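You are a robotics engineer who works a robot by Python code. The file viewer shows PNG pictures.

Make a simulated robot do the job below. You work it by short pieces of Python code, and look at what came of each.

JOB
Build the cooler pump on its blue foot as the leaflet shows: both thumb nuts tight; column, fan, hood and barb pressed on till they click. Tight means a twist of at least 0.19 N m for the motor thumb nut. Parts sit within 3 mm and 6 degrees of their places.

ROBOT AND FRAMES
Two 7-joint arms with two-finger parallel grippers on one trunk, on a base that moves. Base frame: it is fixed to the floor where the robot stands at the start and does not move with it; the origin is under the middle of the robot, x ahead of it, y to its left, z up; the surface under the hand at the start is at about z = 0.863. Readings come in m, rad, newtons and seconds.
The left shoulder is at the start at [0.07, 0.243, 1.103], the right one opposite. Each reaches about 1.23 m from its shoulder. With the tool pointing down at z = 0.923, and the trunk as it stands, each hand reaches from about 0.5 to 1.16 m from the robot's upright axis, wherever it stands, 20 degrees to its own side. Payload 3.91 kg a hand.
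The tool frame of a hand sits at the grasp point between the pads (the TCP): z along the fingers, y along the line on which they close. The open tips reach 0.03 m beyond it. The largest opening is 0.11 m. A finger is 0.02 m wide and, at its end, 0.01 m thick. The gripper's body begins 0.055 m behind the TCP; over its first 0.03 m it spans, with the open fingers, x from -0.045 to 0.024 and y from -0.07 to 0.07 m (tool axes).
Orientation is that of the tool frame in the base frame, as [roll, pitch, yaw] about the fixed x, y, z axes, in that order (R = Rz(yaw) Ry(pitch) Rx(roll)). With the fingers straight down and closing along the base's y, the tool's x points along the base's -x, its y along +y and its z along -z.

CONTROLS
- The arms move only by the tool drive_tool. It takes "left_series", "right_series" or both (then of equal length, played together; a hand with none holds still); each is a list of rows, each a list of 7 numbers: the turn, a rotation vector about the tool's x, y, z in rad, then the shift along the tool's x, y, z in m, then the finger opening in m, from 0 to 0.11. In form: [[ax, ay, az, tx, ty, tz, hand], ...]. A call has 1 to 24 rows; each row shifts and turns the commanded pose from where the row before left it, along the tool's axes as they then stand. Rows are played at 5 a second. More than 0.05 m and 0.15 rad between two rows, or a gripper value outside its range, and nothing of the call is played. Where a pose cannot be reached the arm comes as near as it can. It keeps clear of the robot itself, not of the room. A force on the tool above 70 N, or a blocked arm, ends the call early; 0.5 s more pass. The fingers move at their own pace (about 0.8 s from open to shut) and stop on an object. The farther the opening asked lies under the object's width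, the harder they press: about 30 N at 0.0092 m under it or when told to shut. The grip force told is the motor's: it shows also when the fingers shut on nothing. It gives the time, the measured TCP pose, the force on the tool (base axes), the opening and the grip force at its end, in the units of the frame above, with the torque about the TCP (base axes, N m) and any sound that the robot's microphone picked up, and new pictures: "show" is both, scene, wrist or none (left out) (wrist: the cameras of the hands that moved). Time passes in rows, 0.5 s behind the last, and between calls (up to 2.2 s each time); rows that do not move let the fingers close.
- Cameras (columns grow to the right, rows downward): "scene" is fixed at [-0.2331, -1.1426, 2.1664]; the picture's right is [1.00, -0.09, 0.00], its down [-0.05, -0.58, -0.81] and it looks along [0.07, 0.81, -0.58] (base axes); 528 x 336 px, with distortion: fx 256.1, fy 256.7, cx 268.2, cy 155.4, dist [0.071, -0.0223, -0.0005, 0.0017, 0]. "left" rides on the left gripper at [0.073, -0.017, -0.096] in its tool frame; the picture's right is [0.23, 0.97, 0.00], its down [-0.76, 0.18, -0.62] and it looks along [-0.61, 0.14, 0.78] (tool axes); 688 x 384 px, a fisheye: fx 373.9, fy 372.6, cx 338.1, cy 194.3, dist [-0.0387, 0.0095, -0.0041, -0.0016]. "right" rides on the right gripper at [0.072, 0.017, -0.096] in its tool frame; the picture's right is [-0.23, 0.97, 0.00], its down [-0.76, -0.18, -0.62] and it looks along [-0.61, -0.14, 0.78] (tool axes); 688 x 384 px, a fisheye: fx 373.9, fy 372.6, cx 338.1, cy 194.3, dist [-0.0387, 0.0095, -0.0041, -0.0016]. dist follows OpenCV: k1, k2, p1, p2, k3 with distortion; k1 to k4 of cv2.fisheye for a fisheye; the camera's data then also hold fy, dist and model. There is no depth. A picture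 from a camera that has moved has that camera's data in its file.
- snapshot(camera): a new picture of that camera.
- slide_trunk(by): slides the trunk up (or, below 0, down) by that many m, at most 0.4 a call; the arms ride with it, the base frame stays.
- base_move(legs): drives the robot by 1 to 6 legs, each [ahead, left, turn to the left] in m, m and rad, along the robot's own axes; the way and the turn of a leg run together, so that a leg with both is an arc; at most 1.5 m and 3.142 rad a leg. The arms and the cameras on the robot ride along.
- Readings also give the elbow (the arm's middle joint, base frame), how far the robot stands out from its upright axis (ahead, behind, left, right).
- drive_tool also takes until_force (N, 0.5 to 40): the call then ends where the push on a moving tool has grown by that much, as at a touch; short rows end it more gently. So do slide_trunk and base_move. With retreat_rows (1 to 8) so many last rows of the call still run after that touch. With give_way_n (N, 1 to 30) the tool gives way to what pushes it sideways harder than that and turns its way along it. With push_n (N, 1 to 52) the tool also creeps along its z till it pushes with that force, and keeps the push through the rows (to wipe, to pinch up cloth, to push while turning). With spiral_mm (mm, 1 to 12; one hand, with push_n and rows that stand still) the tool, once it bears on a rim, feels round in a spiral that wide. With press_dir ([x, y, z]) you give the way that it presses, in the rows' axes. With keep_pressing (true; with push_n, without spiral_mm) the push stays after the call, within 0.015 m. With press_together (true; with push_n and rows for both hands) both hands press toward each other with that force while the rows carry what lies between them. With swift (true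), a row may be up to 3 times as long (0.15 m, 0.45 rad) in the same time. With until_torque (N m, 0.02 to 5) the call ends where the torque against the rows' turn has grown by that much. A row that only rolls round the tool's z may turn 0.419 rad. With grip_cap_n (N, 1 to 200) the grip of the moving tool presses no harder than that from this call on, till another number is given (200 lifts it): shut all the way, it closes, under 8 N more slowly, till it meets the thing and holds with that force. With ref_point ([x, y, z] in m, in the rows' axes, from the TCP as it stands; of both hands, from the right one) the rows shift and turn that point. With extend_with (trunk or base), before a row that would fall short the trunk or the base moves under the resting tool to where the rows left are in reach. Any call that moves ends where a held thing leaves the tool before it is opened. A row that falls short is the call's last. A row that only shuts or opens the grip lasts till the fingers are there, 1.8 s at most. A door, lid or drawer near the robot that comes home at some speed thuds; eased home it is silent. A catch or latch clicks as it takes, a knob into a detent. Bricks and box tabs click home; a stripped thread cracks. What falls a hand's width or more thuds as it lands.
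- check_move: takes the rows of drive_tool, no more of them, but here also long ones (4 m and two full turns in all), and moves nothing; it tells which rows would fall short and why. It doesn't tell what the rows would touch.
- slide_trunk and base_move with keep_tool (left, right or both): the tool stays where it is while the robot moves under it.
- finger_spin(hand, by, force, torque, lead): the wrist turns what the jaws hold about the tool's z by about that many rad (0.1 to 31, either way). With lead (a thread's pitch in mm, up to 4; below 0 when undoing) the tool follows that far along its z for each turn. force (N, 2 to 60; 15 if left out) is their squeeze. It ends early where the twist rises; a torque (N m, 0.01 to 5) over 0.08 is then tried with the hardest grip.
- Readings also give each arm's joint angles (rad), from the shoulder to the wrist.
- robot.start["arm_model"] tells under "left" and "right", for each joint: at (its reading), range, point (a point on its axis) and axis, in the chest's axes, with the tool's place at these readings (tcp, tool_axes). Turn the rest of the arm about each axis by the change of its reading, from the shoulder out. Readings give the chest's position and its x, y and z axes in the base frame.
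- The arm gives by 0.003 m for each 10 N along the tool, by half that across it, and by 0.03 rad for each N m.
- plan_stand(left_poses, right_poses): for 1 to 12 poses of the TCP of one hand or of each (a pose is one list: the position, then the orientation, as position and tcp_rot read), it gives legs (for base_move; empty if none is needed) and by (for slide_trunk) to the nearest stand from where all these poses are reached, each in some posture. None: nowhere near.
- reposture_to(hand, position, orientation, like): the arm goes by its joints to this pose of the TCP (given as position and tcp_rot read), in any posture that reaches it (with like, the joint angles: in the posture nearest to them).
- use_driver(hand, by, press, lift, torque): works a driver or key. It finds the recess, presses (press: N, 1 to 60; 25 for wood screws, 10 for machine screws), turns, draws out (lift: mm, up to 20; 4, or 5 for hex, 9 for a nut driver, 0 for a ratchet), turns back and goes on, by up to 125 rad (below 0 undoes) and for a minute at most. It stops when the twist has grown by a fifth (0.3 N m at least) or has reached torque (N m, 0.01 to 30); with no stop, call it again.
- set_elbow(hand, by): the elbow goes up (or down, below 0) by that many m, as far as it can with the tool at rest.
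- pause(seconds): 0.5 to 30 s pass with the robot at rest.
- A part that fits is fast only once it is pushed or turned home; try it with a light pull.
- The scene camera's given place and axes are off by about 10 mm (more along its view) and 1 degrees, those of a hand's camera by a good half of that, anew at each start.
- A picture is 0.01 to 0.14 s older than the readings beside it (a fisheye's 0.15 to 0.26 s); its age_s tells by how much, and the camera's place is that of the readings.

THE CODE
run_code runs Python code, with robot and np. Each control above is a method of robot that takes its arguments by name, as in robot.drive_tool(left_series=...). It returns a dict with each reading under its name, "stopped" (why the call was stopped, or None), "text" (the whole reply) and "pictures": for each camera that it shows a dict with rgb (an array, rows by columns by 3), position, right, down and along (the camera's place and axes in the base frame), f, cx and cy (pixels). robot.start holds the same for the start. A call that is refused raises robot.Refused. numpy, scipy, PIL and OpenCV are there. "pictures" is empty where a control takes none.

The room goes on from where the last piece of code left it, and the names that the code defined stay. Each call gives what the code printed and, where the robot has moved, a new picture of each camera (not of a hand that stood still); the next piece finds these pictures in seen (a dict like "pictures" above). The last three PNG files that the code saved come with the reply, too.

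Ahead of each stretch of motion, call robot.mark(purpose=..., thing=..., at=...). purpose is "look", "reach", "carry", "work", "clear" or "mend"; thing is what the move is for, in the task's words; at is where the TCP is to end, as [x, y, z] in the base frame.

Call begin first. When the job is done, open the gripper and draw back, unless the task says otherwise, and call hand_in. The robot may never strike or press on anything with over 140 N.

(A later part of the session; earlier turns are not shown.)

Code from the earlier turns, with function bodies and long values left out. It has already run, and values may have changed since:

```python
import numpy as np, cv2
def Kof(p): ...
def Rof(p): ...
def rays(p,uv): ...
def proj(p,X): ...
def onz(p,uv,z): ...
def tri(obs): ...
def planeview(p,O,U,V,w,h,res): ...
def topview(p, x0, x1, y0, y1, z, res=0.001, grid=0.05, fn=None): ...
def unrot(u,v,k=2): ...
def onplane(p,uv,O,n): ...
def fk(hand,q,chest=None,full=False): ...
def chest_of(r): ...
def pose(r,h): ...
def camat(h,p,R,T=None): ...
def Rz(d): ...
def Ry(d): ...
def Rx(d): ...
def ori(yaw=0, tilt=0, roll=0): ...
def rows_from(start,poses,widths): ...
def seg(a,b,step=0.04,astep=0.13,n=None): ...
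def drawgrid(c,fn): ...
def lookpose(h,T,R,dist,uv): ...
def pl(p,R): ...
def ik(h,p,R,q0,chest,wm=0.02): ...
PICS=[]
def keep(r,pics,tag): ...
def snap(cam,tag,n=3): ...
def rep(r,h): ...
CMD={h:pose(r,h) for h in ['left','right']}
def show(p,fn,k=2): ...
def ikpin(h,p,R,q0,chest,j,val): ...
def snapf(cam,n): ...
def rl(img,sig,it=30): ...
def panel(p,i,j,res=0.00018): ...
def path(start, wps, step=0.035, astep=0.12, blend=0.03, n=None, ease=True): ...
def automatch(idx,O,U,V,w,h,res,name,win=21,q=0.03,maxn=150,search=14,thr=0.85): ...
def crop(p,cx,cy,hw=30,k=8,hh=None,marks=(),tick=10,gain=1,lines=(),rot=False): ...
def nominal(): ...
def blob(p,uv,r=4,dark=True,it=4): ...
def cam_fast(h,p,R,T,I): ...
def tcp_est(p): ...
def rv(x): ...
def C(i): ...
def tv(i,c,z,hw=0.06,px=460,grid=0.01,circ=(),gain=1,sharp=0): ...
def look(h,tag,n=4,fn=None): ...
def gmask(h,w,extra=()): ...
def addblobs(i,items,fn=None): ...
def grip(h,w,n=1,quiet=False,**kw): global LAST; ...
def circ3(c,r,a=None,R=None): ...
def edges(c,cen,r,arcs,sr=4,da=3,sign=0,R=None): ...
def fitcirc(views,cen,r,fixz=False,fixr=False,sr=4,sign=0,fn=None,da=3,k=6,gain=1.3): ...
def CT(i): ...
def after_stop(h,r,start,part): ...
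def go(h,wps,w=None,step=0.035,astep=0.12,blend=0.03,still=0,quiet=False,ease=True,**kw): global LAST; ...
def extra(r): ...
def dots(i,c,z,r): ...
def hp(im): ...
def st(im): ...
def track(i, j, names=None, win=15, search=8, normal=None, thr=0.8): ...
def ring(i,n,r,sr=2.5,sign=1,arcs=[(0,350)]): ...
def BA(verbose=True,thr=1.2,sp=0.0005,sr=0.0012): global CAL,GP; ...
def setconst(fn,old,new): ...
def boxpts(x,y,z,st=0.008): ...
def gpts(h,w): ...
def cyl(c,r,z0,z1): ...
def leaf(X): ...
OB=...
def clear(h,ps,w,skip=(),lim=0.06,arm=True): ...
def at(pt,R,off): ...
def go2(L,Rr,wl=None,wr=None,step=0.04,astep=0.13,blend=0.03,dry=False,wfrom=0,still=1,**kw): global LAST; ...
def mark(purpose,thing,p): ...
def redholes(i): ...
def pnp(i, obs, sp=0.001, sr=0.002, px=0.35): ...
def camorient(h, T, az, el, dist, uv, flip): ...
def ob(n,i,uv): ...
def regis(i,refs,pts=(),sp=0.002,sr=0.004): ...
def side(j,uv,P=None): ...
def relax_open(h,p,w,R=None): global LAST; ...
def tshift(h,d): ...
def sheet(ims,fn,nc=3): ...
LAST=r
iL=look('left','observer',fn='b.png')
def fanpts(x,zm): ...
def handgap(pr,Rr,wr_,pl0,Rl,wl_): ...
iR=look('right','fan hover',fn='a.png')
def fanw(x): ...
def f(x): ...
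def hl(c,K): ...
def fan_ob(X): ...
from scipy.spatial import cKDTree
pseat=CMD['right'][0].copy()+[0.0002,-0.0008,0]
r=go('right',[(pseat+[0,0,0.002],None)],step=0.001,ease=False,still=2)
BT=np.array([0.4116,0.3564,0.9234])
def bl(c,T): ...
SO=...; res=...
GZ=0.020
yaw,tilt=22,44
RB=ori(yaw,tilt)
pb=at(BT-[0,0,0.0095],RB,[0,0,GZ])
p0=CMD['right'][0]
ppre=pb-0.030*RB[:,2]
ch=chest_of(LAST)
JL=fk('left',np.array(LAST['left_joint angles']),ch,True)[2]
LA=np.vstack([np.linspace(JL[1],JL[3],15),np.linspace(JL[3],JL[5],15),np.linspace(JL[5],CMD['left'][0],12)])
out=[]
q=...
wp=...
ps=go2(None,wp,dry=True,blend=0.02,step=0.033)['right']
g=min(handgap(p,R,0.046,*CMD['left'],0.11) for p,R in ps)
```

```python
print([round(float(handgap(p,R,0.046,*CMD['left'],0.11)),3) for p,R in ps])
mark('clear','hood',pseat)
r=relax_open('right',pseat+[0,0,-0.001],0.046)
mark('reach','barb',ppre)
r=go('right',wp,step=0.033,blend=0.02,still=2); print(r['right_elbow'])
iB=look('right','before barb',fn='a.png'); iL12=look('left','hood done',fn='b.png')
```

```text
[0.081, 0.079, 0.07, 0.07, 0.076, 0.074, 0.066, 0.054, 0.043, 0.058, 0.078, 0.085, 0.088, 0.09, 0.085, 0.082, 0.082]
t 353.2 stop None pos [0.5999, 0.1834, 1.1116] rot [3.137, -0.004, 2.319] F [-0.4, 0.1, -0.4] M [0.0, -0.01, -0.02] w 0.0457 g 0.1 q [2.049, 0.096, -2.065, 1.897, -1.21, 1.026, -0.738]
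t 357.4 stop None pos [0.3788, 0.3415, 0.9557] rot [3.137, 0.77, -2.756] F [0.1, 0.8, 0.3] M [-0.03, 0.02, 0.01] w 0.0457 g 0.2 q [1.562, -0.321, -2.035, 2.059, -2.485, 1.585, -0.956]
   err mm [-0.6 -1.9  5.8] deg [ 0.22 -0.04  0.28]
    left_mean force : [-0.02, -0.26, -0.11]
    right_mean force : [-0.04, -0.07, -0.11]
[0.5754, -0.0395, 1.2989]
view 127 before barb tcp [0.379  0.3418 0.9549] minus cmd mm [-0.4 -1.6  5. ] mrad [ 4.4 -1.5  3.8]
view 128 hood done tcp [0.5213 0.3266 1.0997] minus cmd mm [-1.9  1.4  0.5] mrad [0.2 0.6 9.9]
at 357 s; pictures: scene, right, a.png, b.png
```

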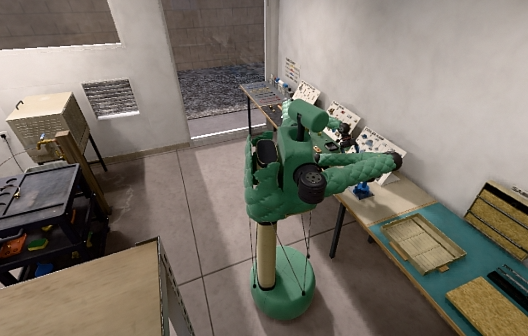

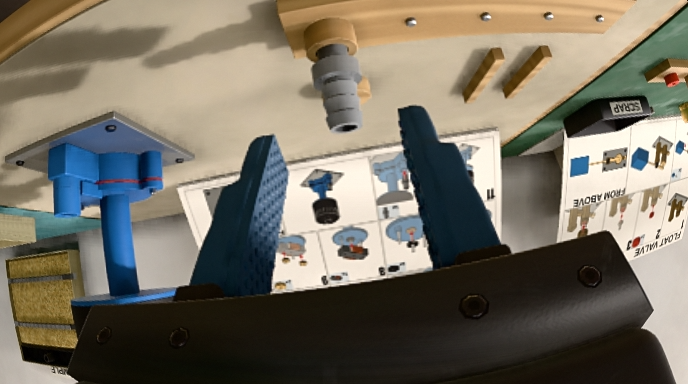

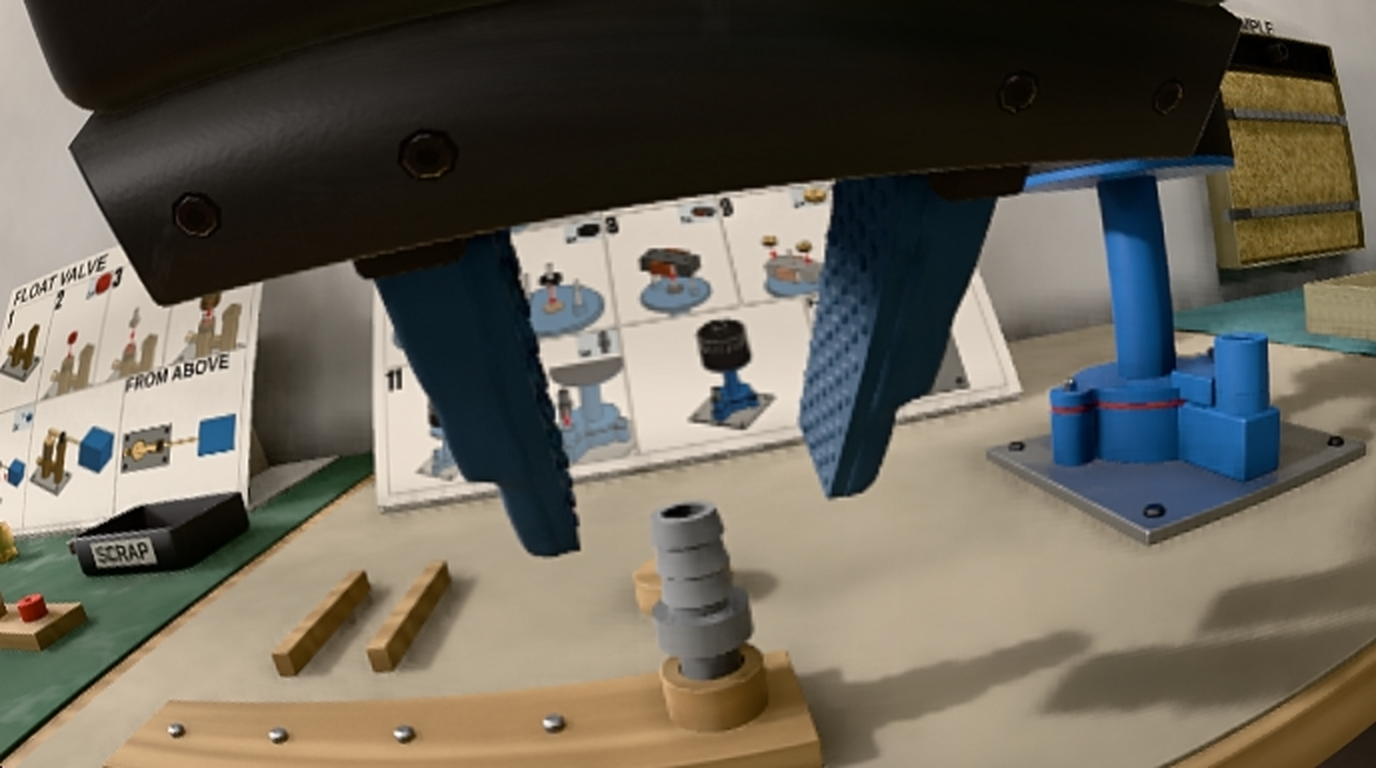

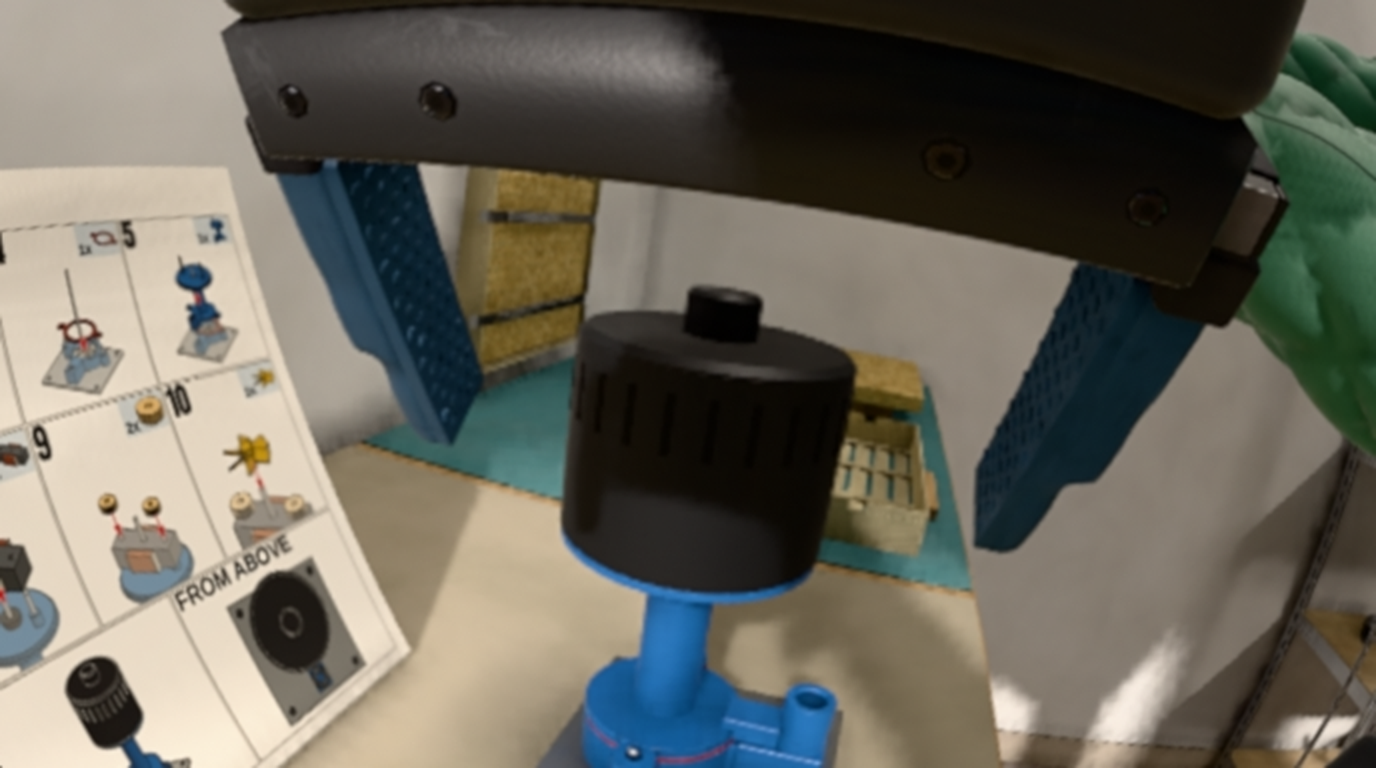

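```python
PICS[iB]['mask']=gmask('right',0.046); 
pR,RR=regis(iB,[1,19,38],pts=[(BT,np.array([345.3,127.8]))]*3); print(pR-CMD['right'][0])
c=C(iB)
def bl(c,T): return [proj(c,circ3(T-[0,0,z],r_)) for z,r_ in ((0,0.007),(0.024,0.011),(0.032,0.011))]
sheet([crop(c,338,78,45,7,hh=68,gain=1.2,lines=bl(c,BT)),crop(c,338,78,45,7,hh=68,gain=1.2),crop(c,395,180,35,9,hh=45,gain=1,rot=True)],'a.png')
```

```text
59 pnp [ 0.6 -0.2 -1.1  0.1 -1.4 -0.1] res [-0.1  0.2  0.1 -0.2  0.1  0.2 -0.   0.  -0.1 -0.   0.1 -0.2  0.  -0.2  0.  -0. ]
[ 0.0001 -0.0018  0.0039]
at 357 s; pictures: a.png
```

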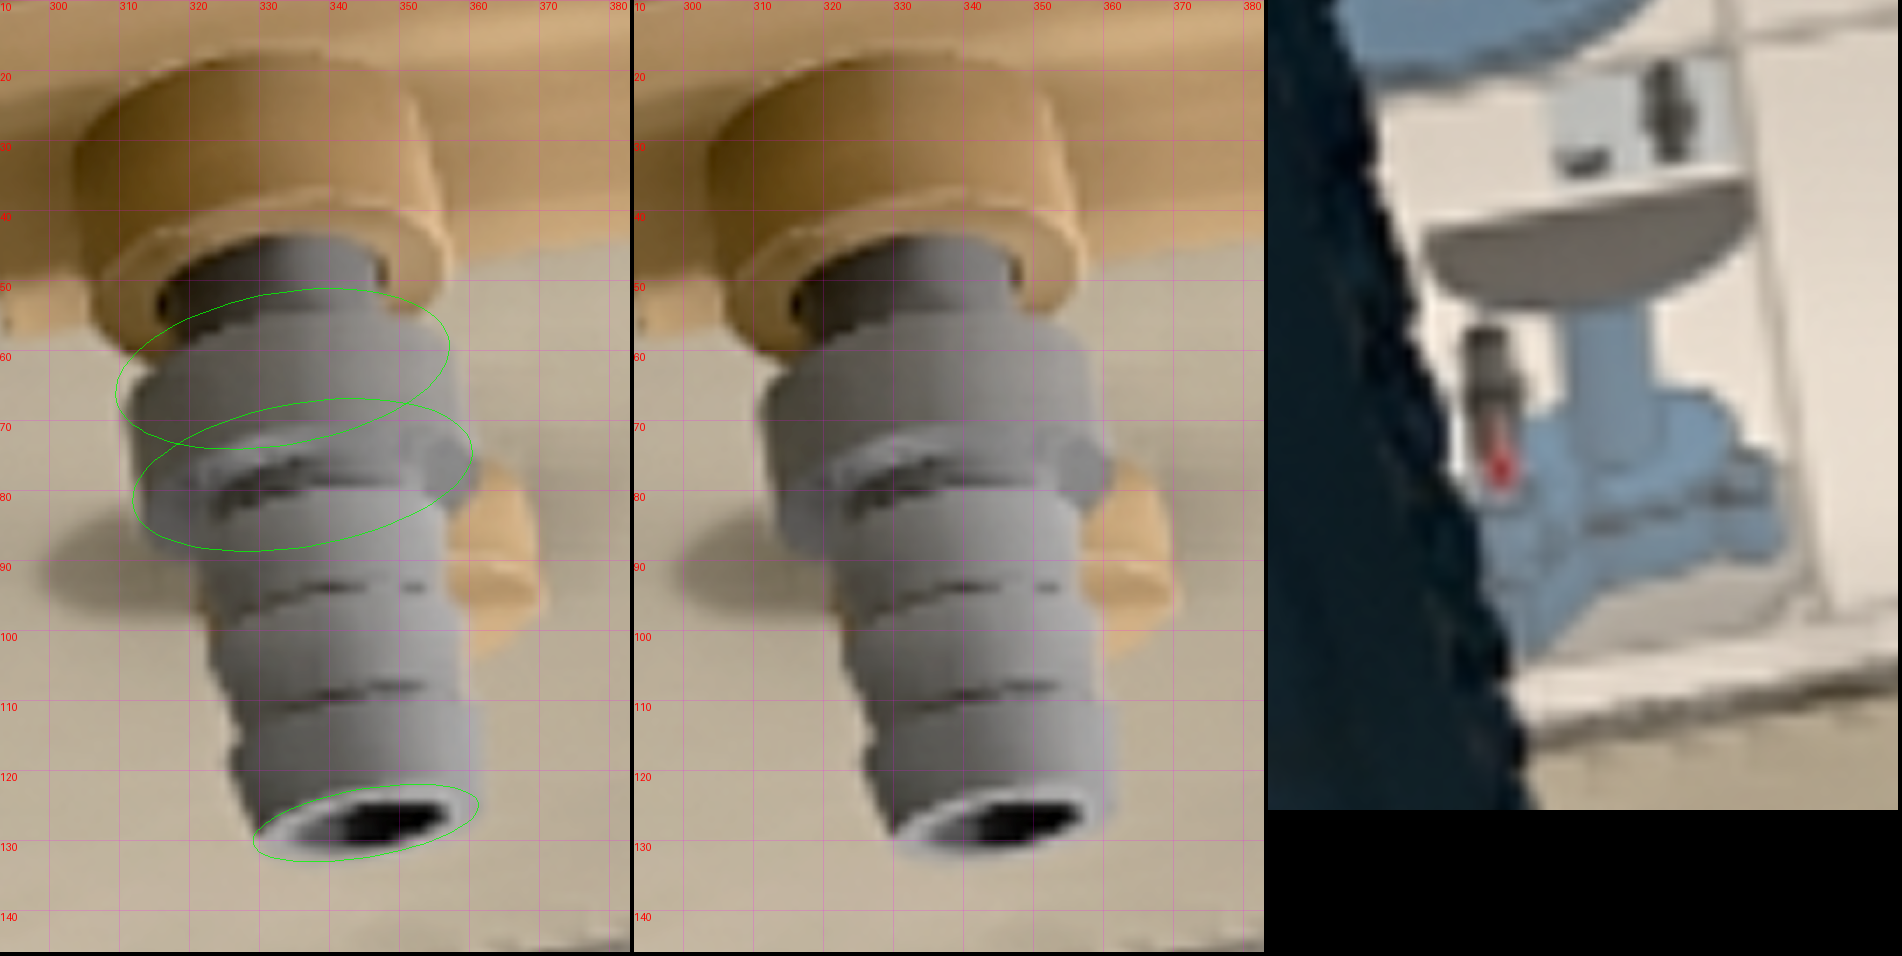

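```python
off=pR-CMD['right'][0]
pb=at(BT-[0,0,0.006],RB,[0,0,GZ])
mark('reach','barb',pb)
r=go('right',[(pb-off,None)],w=0.032,step=0.008,still=1,until_force=4)
iB2=look('right','at barb',fn='a.png')
PICS[iB2]['mask']=gmask('right',0.032); pR2,RR2=regis(iB2,[iB,1,19,38]); print('barb top in tool',RR2.T@(BT-pR2),'want',RB.T@(BT-pb),'err',pR2-pb)
c=C(iB2); sheet([crop(c,342,130,70,7,hh=68,gain=1.2,lines=[proj(c,circ3(BT-[0,0,z],r_)) for z,r_ in ((0,0.007),(0.022,0.011),(0.0305,0.011))])],'b.png')
```

```text
t 359.1 stop None pos [0.3971, 0.3527, 0.9311] rot [3.139, 0.767, -2.757] F [-0.3, -0.8, 0.2] M [0.01, 0.0, 0.01] w 0.0319 g 0.1 q [1.546, -0.325, -2.066, 2.002, -2.506, 1.536, -0.97]
   err mm [-1.5 -0.3  3.2] deg [0.08 0.09 0.14]
view 129 at barb tcp [0.397  0.3527 0.931 ] minus cmd mm [-1.6 -0.3  3.1] mrad [1.7 0.7 2.2]
35 pnp [ 0.1 -1.2  0.8  1.9 -3.1  0.7] res [-0.1  0.2  0.  -0.  -0.1 -0.   0.2 -0.1 -0.2  0.3 -0.1  0.4 -0.  -0.2 -0.3  0.1]
barb top in tool [-0.0052 -0.0009  0.0166] want [-0.0042  0.      0.0157] err [-0.0016  0.0003 -0.0001]
at 359 s; pictures: scene, right, a.png, b.png
```

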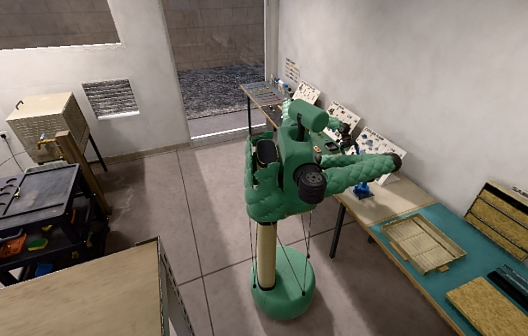

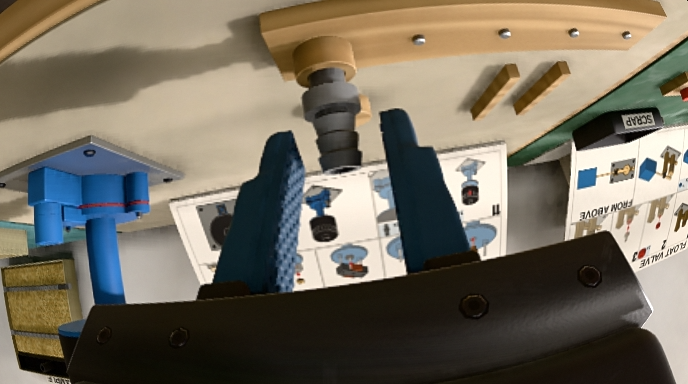

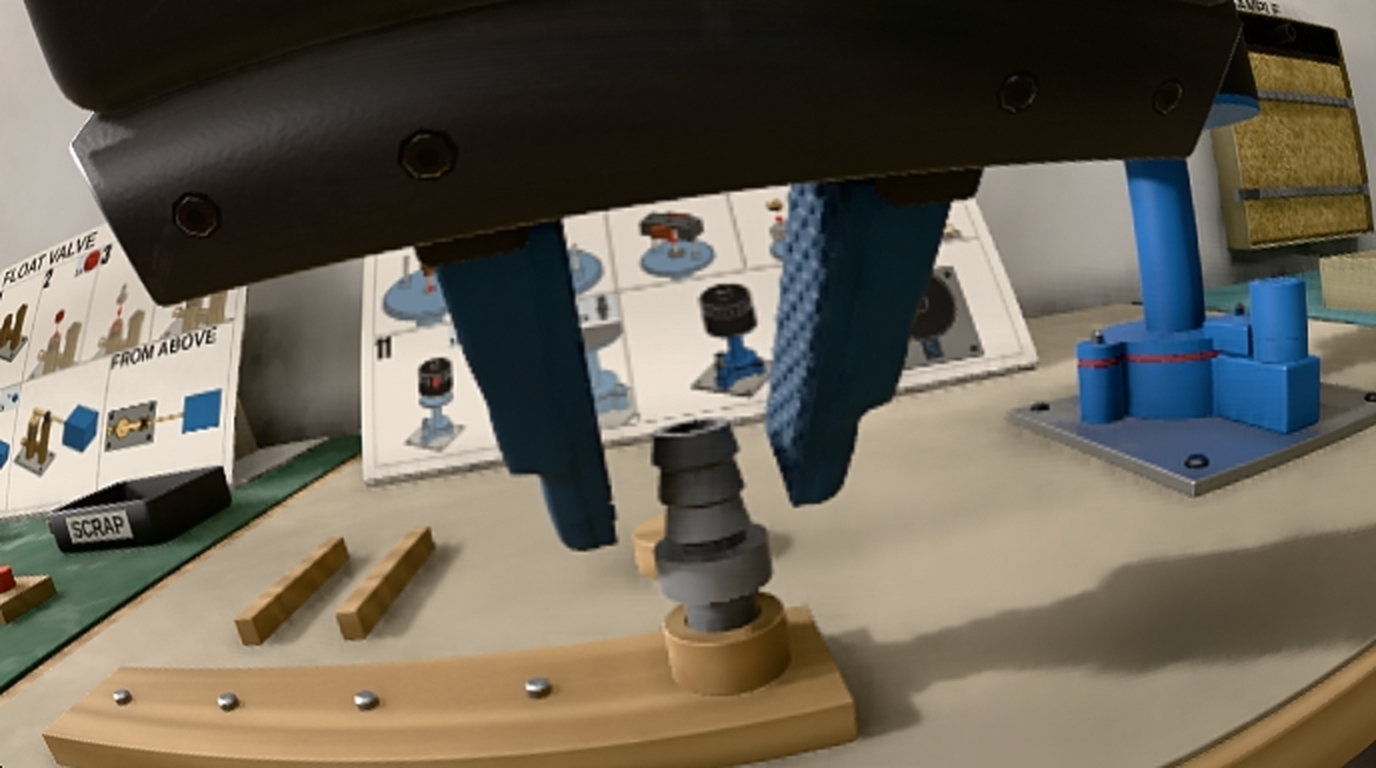

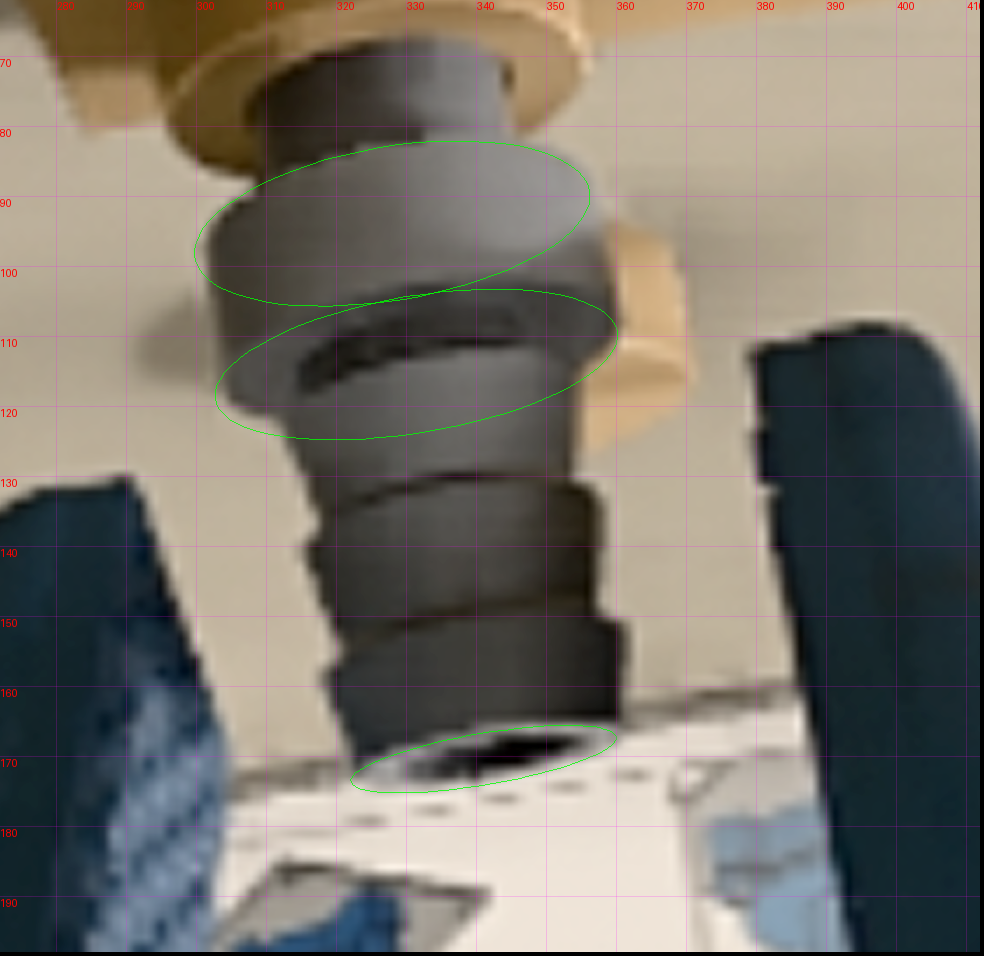

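```python
p=CMD['right'][0]+[0.0016,-0.0003,0]
mark('reach','barb',pb)
r=go('right',[(p,None)],w=0.023,step=0.004)
r=grip('right',0.0,grip_cap_n=200)
iB3=look('right','barb gripped')
PICS[iB3]['mask']=gmask('right',0.016); pR3,RR3=regis(iB3,[iB,iB2,1,19,38]); print('barb top in tool',RR3.T@(BT-pR3))
c=C(iB3); sheet([crop(c,342,120,70,7,hh=68,gain=1.4,lines=[proj(c,circ3(BT-[0,0,z],r_)) for z,r_ in ((0,0.007),(0.022,0.011),(0.0305,0.011))])],'b.png')
```

```text
t 359.8 stop None pos [0.4007, 0.3531, 0.9313] rot [3.139, 0.767, -2.757] F [0.0, -0.1, -0.4] M [0.03, 0.0, -0.03] w 0.0228 g 0.1 q [1.546, -0.321, -2.068, 2.002, -2.506, 1.532, -0.972]
   err mm [0.5 0.4 3.4] deg [0.08 0.09 0.14]
t 360.6 stop None pos [0.4006, 0.3533, 0.9318] rot [3.14, 0.767, -2.756] F [0.3, 0.1, 0.2] M [0.03, 0.02, -0.03] w 0.0136 g 29.8 q [1.548, -0.321, -2.066, 2.002, -2.505, 1.531, -0.974]
    left_mean force : [0.07, -0.25, -0.13]
    right_mean force : [-0.05, 0.15, -0.16]
view 130 barb gripped tcp [0.4002 0.3527 0.9318] minus cmd mm [ 0.  -0.   3.9] mrad [0.2 1.  2.4]
23 pnp [ 0.2 -0.2 -1.8  2.1 -1.7 -0.5] res [ 0.  -0.1 -0.1 -0.1 -0.   0.1 -0.2  0.2 -0.   0.3 -0.2  0.1  0.2 -0.2 -0.  -0.1]
barb top in tool [-0.0039 -0.0006  0.013 ]
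at 361 s; pictures: scene, right, b.png
```

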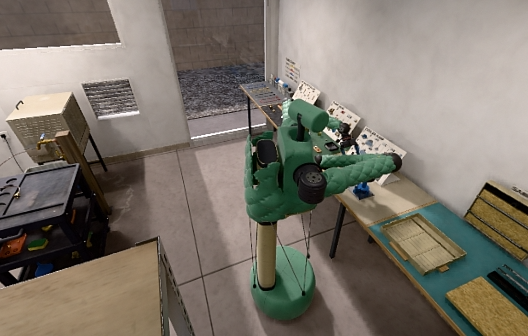

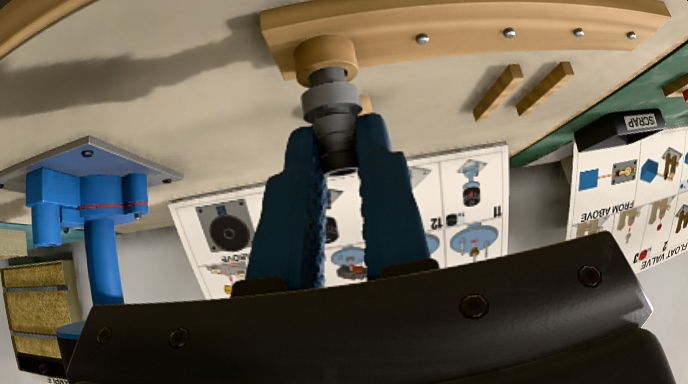

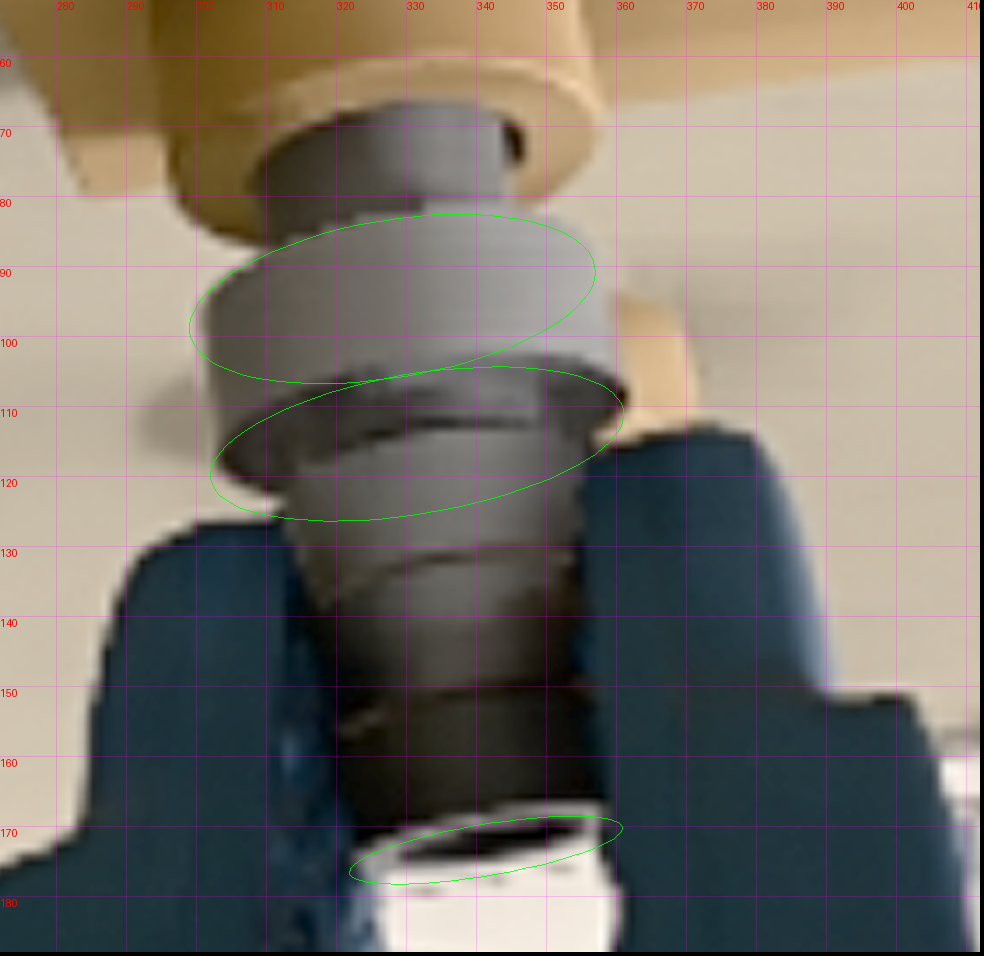

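```python
bt_t=np.array([-0.0034,-0.0003,0.0136]); RB2=ori(18,44); hd=np.array([np.cos(np.radians(18)),np.sin(np.radians(18)),0])
off=np.array([0,0,0.003]); p0=CMD['right'][0]
pf=at(SO+[0,0,0.050+0.007]-0.022*hd,RB2,bt_t)
wp=[(p0+[0,0,0.034],None),(np.array([0.405,0.25,0.972]),ori(20,44)),(pf-off-0.03*hd+[0,0.012,0],RB2),(pf-off,RB2)]
ps=go2(None,wp,dry=True,blend=0.014,step=0.025)['right']; pso=[(p+off,R) for p,R in ps]; clear('right',pso,0.014,arm=True); print(pf,len(ps),[round(float(handgap(p,R,0.014,*CMD['left'],0.11)),3) for p,R in pso])
clear('right',[(pf,RB2),(pf+0.022*hd-[0,0,0.003],RB2)],0.014,arm=False)
```

```text
every row is in reach
right clearances {('fingers', 'table'): (0.0502, 0.0), ('fingers', 'barb'): (-0.0057, 0.0), ('fingers', 'outlet'): (0.036, 0.94), ('fingers', 'column'): (0.0242, 0.97), ('fingers', 'hoodon'): (0.0252, 0.94), ('body', 'hoodon'): (0.0516, 0.97)} q end [ 1.66  0.11 -2.1   2.28 -2.58  1.46 -1.03]
[0.5011 0.154  0.9868] 14 [0.071, 0.057, 0.061, 0.067, 0.073, 0.076, 0.073, 0.066, 0.061, 0.06, 0.062, 0.062, 0.062, 0.062]
right clearances {('fingers', 'column'): (0.0104, 0.75), ('fingers', 'hoodon'): (0.0117, 0.75), ('fingers', 'outlet'): (0.0321, 0.75), ('body', 'hoodon'): (0.0296, 0.75)} q end [ 1.55 -0.32 -2.07  2.   -2.5   1.53 -0.97]
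at 361 s; pictures: scene
```

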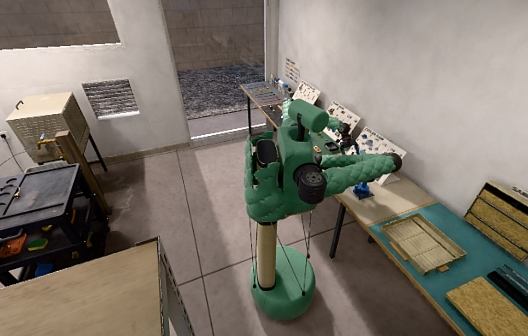

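```python
OB.pop('barb',None)
pf=pf-0.003*hd
wp=[(p0+[0,0,0.034],None),(np.array([0.405,0.25,0.972]),ori(20,44)),(pf-off-0.03*hd+[0,0.012,0],RB2),(pf-off,RB2)]
mark('carry','barb',pf)
r=go('right',wp,step=0.02,blend=0.014,still=2)
iB4=look('right','barb near socket',fn='a.png'); iL13=look('left','barb near socket',fn='b.png')
```

```text
t 364.4 stop None pos [0.4979, 0.1516, 0.9873] rot [3.135, 0.768, -2.829] F [0.1, -0.9, 0.0] M [-0.01, -0.02, -0.01] w 0.0136 g 30.1 q [1.714, 0.082, -2.124, 2.3, -2.564, 1.447, -0.974]
   err mm [-0.3 -1.5  3.5] deg [0.26 0.08 0.17]
    left_mean force : [-0.09, -0.3, -0.5]
    right_mean force : [-0.12, -0.28, -0.27]
view 131 barb near socket tcp [0.4979 0.1523 0.9865] minus cmd mm [-0.3 -0.8  2.7] mrad [3.1 0.3 2.6]
view 132 barb near socket tcp [0.5215 0.3261 1.0997] minus cmd mm [-1.7  0.9  0.6] mrad [0.3 0.7 9.8]
at 364 s; pictures: scene, right, a.png, b.png
```

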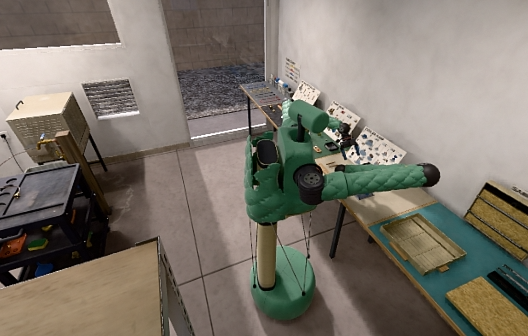

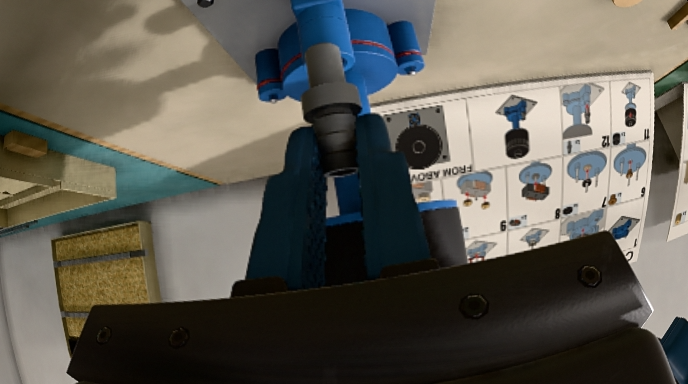

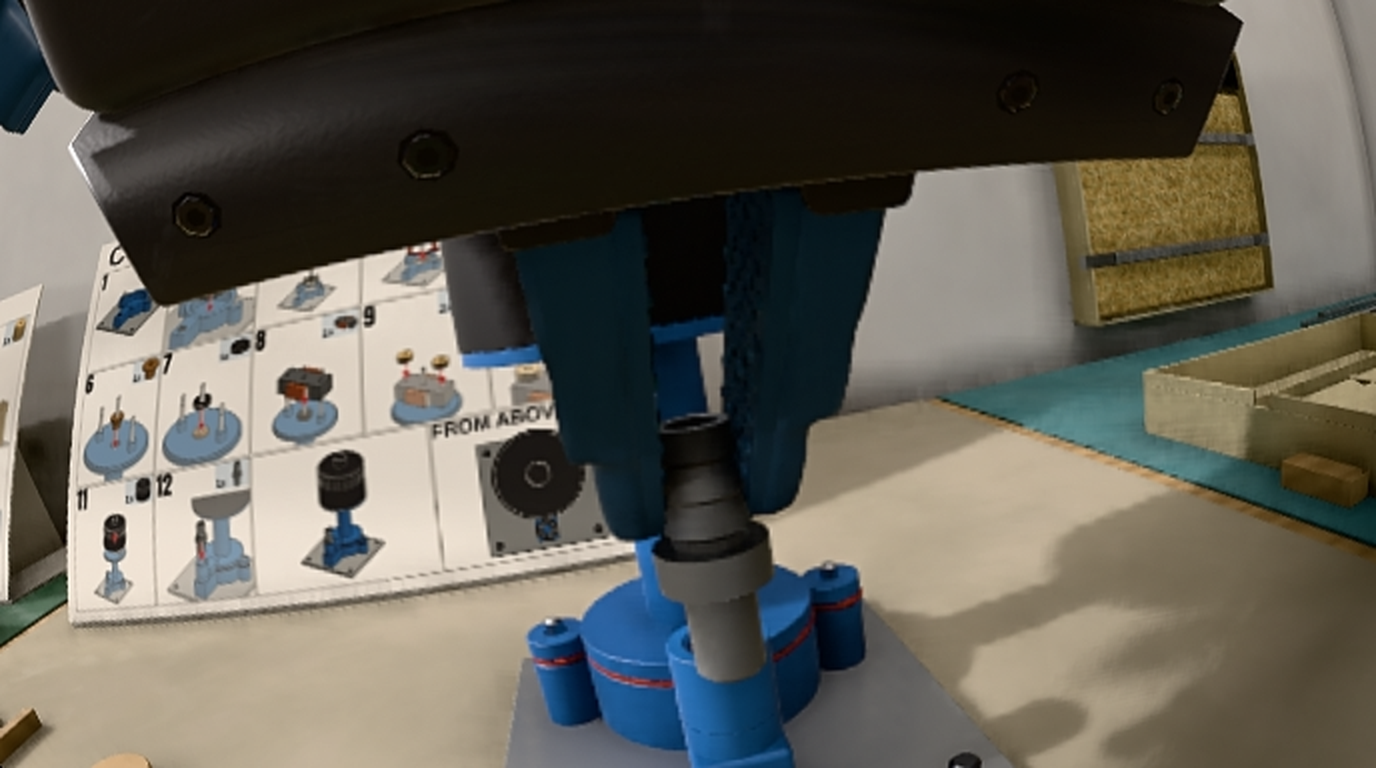

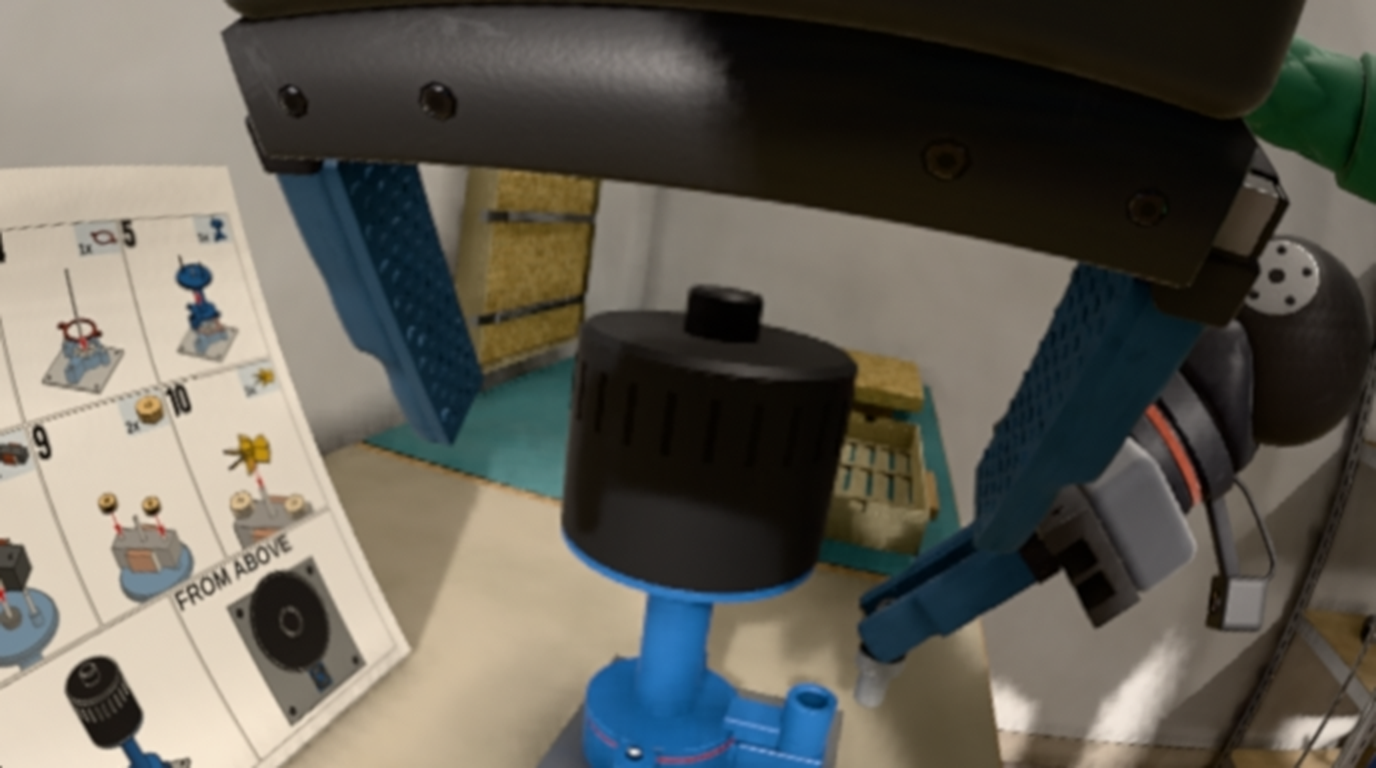

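```python
PICS[iB4]['mask']=gmask('right',0.014); pR,RR=regis(iB4,[iB,1,19,38])
PICS[iL13]['mask']=gmask('left',0.11); regis(iL13,[iL,5,10,17,53,57,87,98])
ax_t=RR3.T@np.array([0,0,-1.]); T=pR+RR@bt_t; ax=RR@ax_t; print('top',T,'axis',ax)
def barbl(c,T,ax,Lb=0.0505): return [proj(c,circ3(T+ax*z,r_)) for z,r_ in ((0,0.007),(0.022,0.011),(0.0305,0.011),(Lb,0.007))]+[proj(c,circ3(SO,0.0075)),proj(c,circ3(SO,0.0125))]
sheet([crop(C(iB4),330,100,50,6,hh=85,gain=1.3,lines=barbl(C(iB4),T,ax)),crop(C(iL13),264,50,40,12,hh=42,gain=1.3,lines=barbl(C(iL13),T,ax))],'a.png')
sheet([crop(C(iB4),328,60,40,10,hh=40,gain=1.2),crop(C(iL13),264,45,36,12,hh=33,gain=1)],'b.png')
```

```text
131 pnp [ 1.   1.   0.1  0.  -1.5 -2.3] res [ 0.   0.2  0.   0.  -0.1 -0.   0.   0.1  0.1 -0.1  0.  -0.   0.   0.1 -0.1  0. ]
83 pnp [ 0.1 -0.5 -0.  -0.3 -2.1  1.2] res [ 0.  -0.   0.1 -0.3  0.1  0.  -0.1 -0.1  0.  -0.1  0.1  0.2 -0.1 -0.3 -0.   0.1]
top [0.5103 0.1567 0.9792] axis [ 0.0004  0.0009 -1.    ]
at 364 s; pictures: a.png, b.png
```

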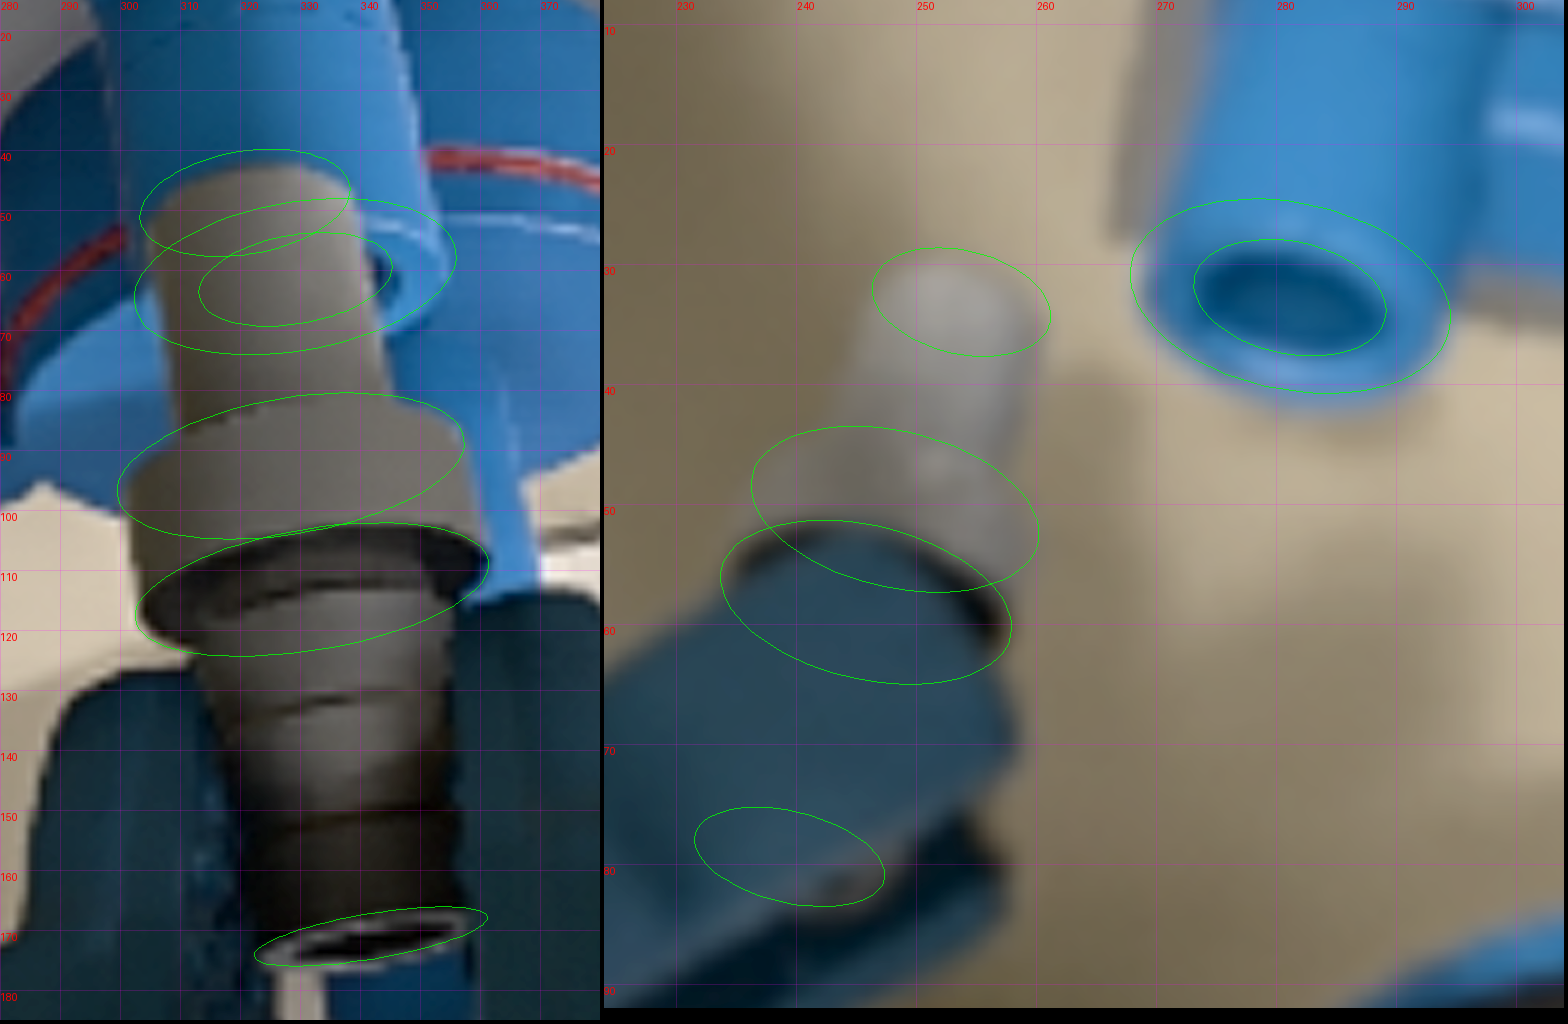

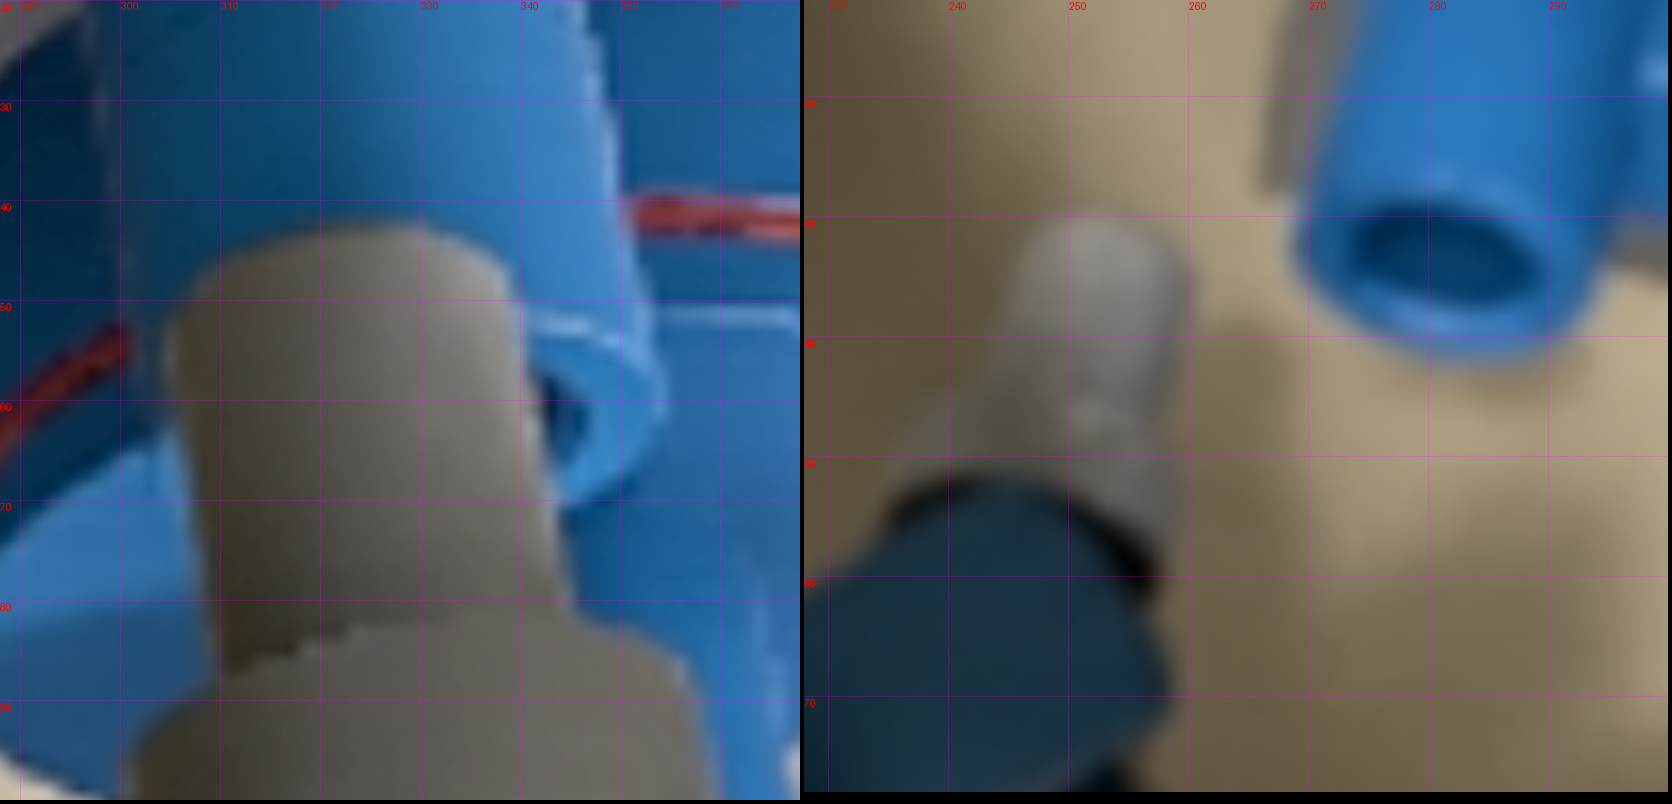

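```python
p=CMD['right'][0]+[0.0235,0.0076,-0.004]
mark('carry','barb',p+off)
r=go('right',[(p,None)],step=0.008,still=2,until_force=4)
iB5=look('right','barb over socket'); iL14=look('left','barb over socket')
PICS[iB5]['mask']=gmask('right',0.014); pR,RR=regis(iB5,[iB4,iB,1,19,38])
PICS[iL14]['mask']=gmask('left',0.11); regis(iL14,[iL,5,10,17,53,57,87,98])
T=pR+RR@bt_t; ax=RR@ax_t; print('tip',T+0.049*ax,'minus socket',T+0.049*ax-SO,'axis',ax)
sheet([crop(C(iB5),328,60,40,10,hh=40,gain=1.2,lines=barbl(C(iB5),SO+[0,0,T[2]-SO[2]],ax,0.049)),crop(C(iL14),278,45,30,13,hh=31,gain=1,lines=barbl(C(iL14),SO+[0,0,T[2]-SO[2]],ax,0.049))],'b.png')
```

```text
t 366.1 stop None pos [0.5212, 0.1596, 0.9819] rot [3.135, 0.768, -2.829] F [0.7, -0.7, -0.3] M [-0.01, -0.01, 0.01] w 0.0135 g 30.2 q [1.716, 0.089, -2.128, 2.255, -2.564, 1.403, -1.004]
   err mm [-0.5 -1.1  2.1] deg [0.26 0.08 0.17]
    left_mean force : [0.38, 0.21, 0.65]
    right_mean force : [0.05, 0.04, 0.08]
view 133 barb over socket tcp [0.522  0.1598 0.9814] minus cmd mm [ 0.3 -0.9  1.5] mrad [3.4 0.1 2.5]
view 134 barb over socket tcp [0.5215 0.3262 1.0998] minus cmd mm [-1.7  1.   0.6] mrad [0.3 0.6 9.8]
136 pnp [ 0.2 -0.   0.4 -0.3 -0.8 -2.6] res [ 0.   0.3  0.   0.1  0.1  0.1  0.   0.1  0.1 -0.3  0.   0.2  0.   0.1 -0.1  0.1]
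83 pnp [ 0.3 -0.8 -0.   0.  -2.1  1.4] res [ 0.  -0.   0.  -0.3  0.1  0.  -0.1 -0.1  0.  -0.1  0.1  0.2 -0.1 -0.3 -0.   0.1]
tip [0.5336 0.1632 0.9253] minus socket [ 0.0002 -0.001   0.0029] axis [-0.0001  0.0008 -1.    ]
at 366 s; pictures: scene, right, b.png
```

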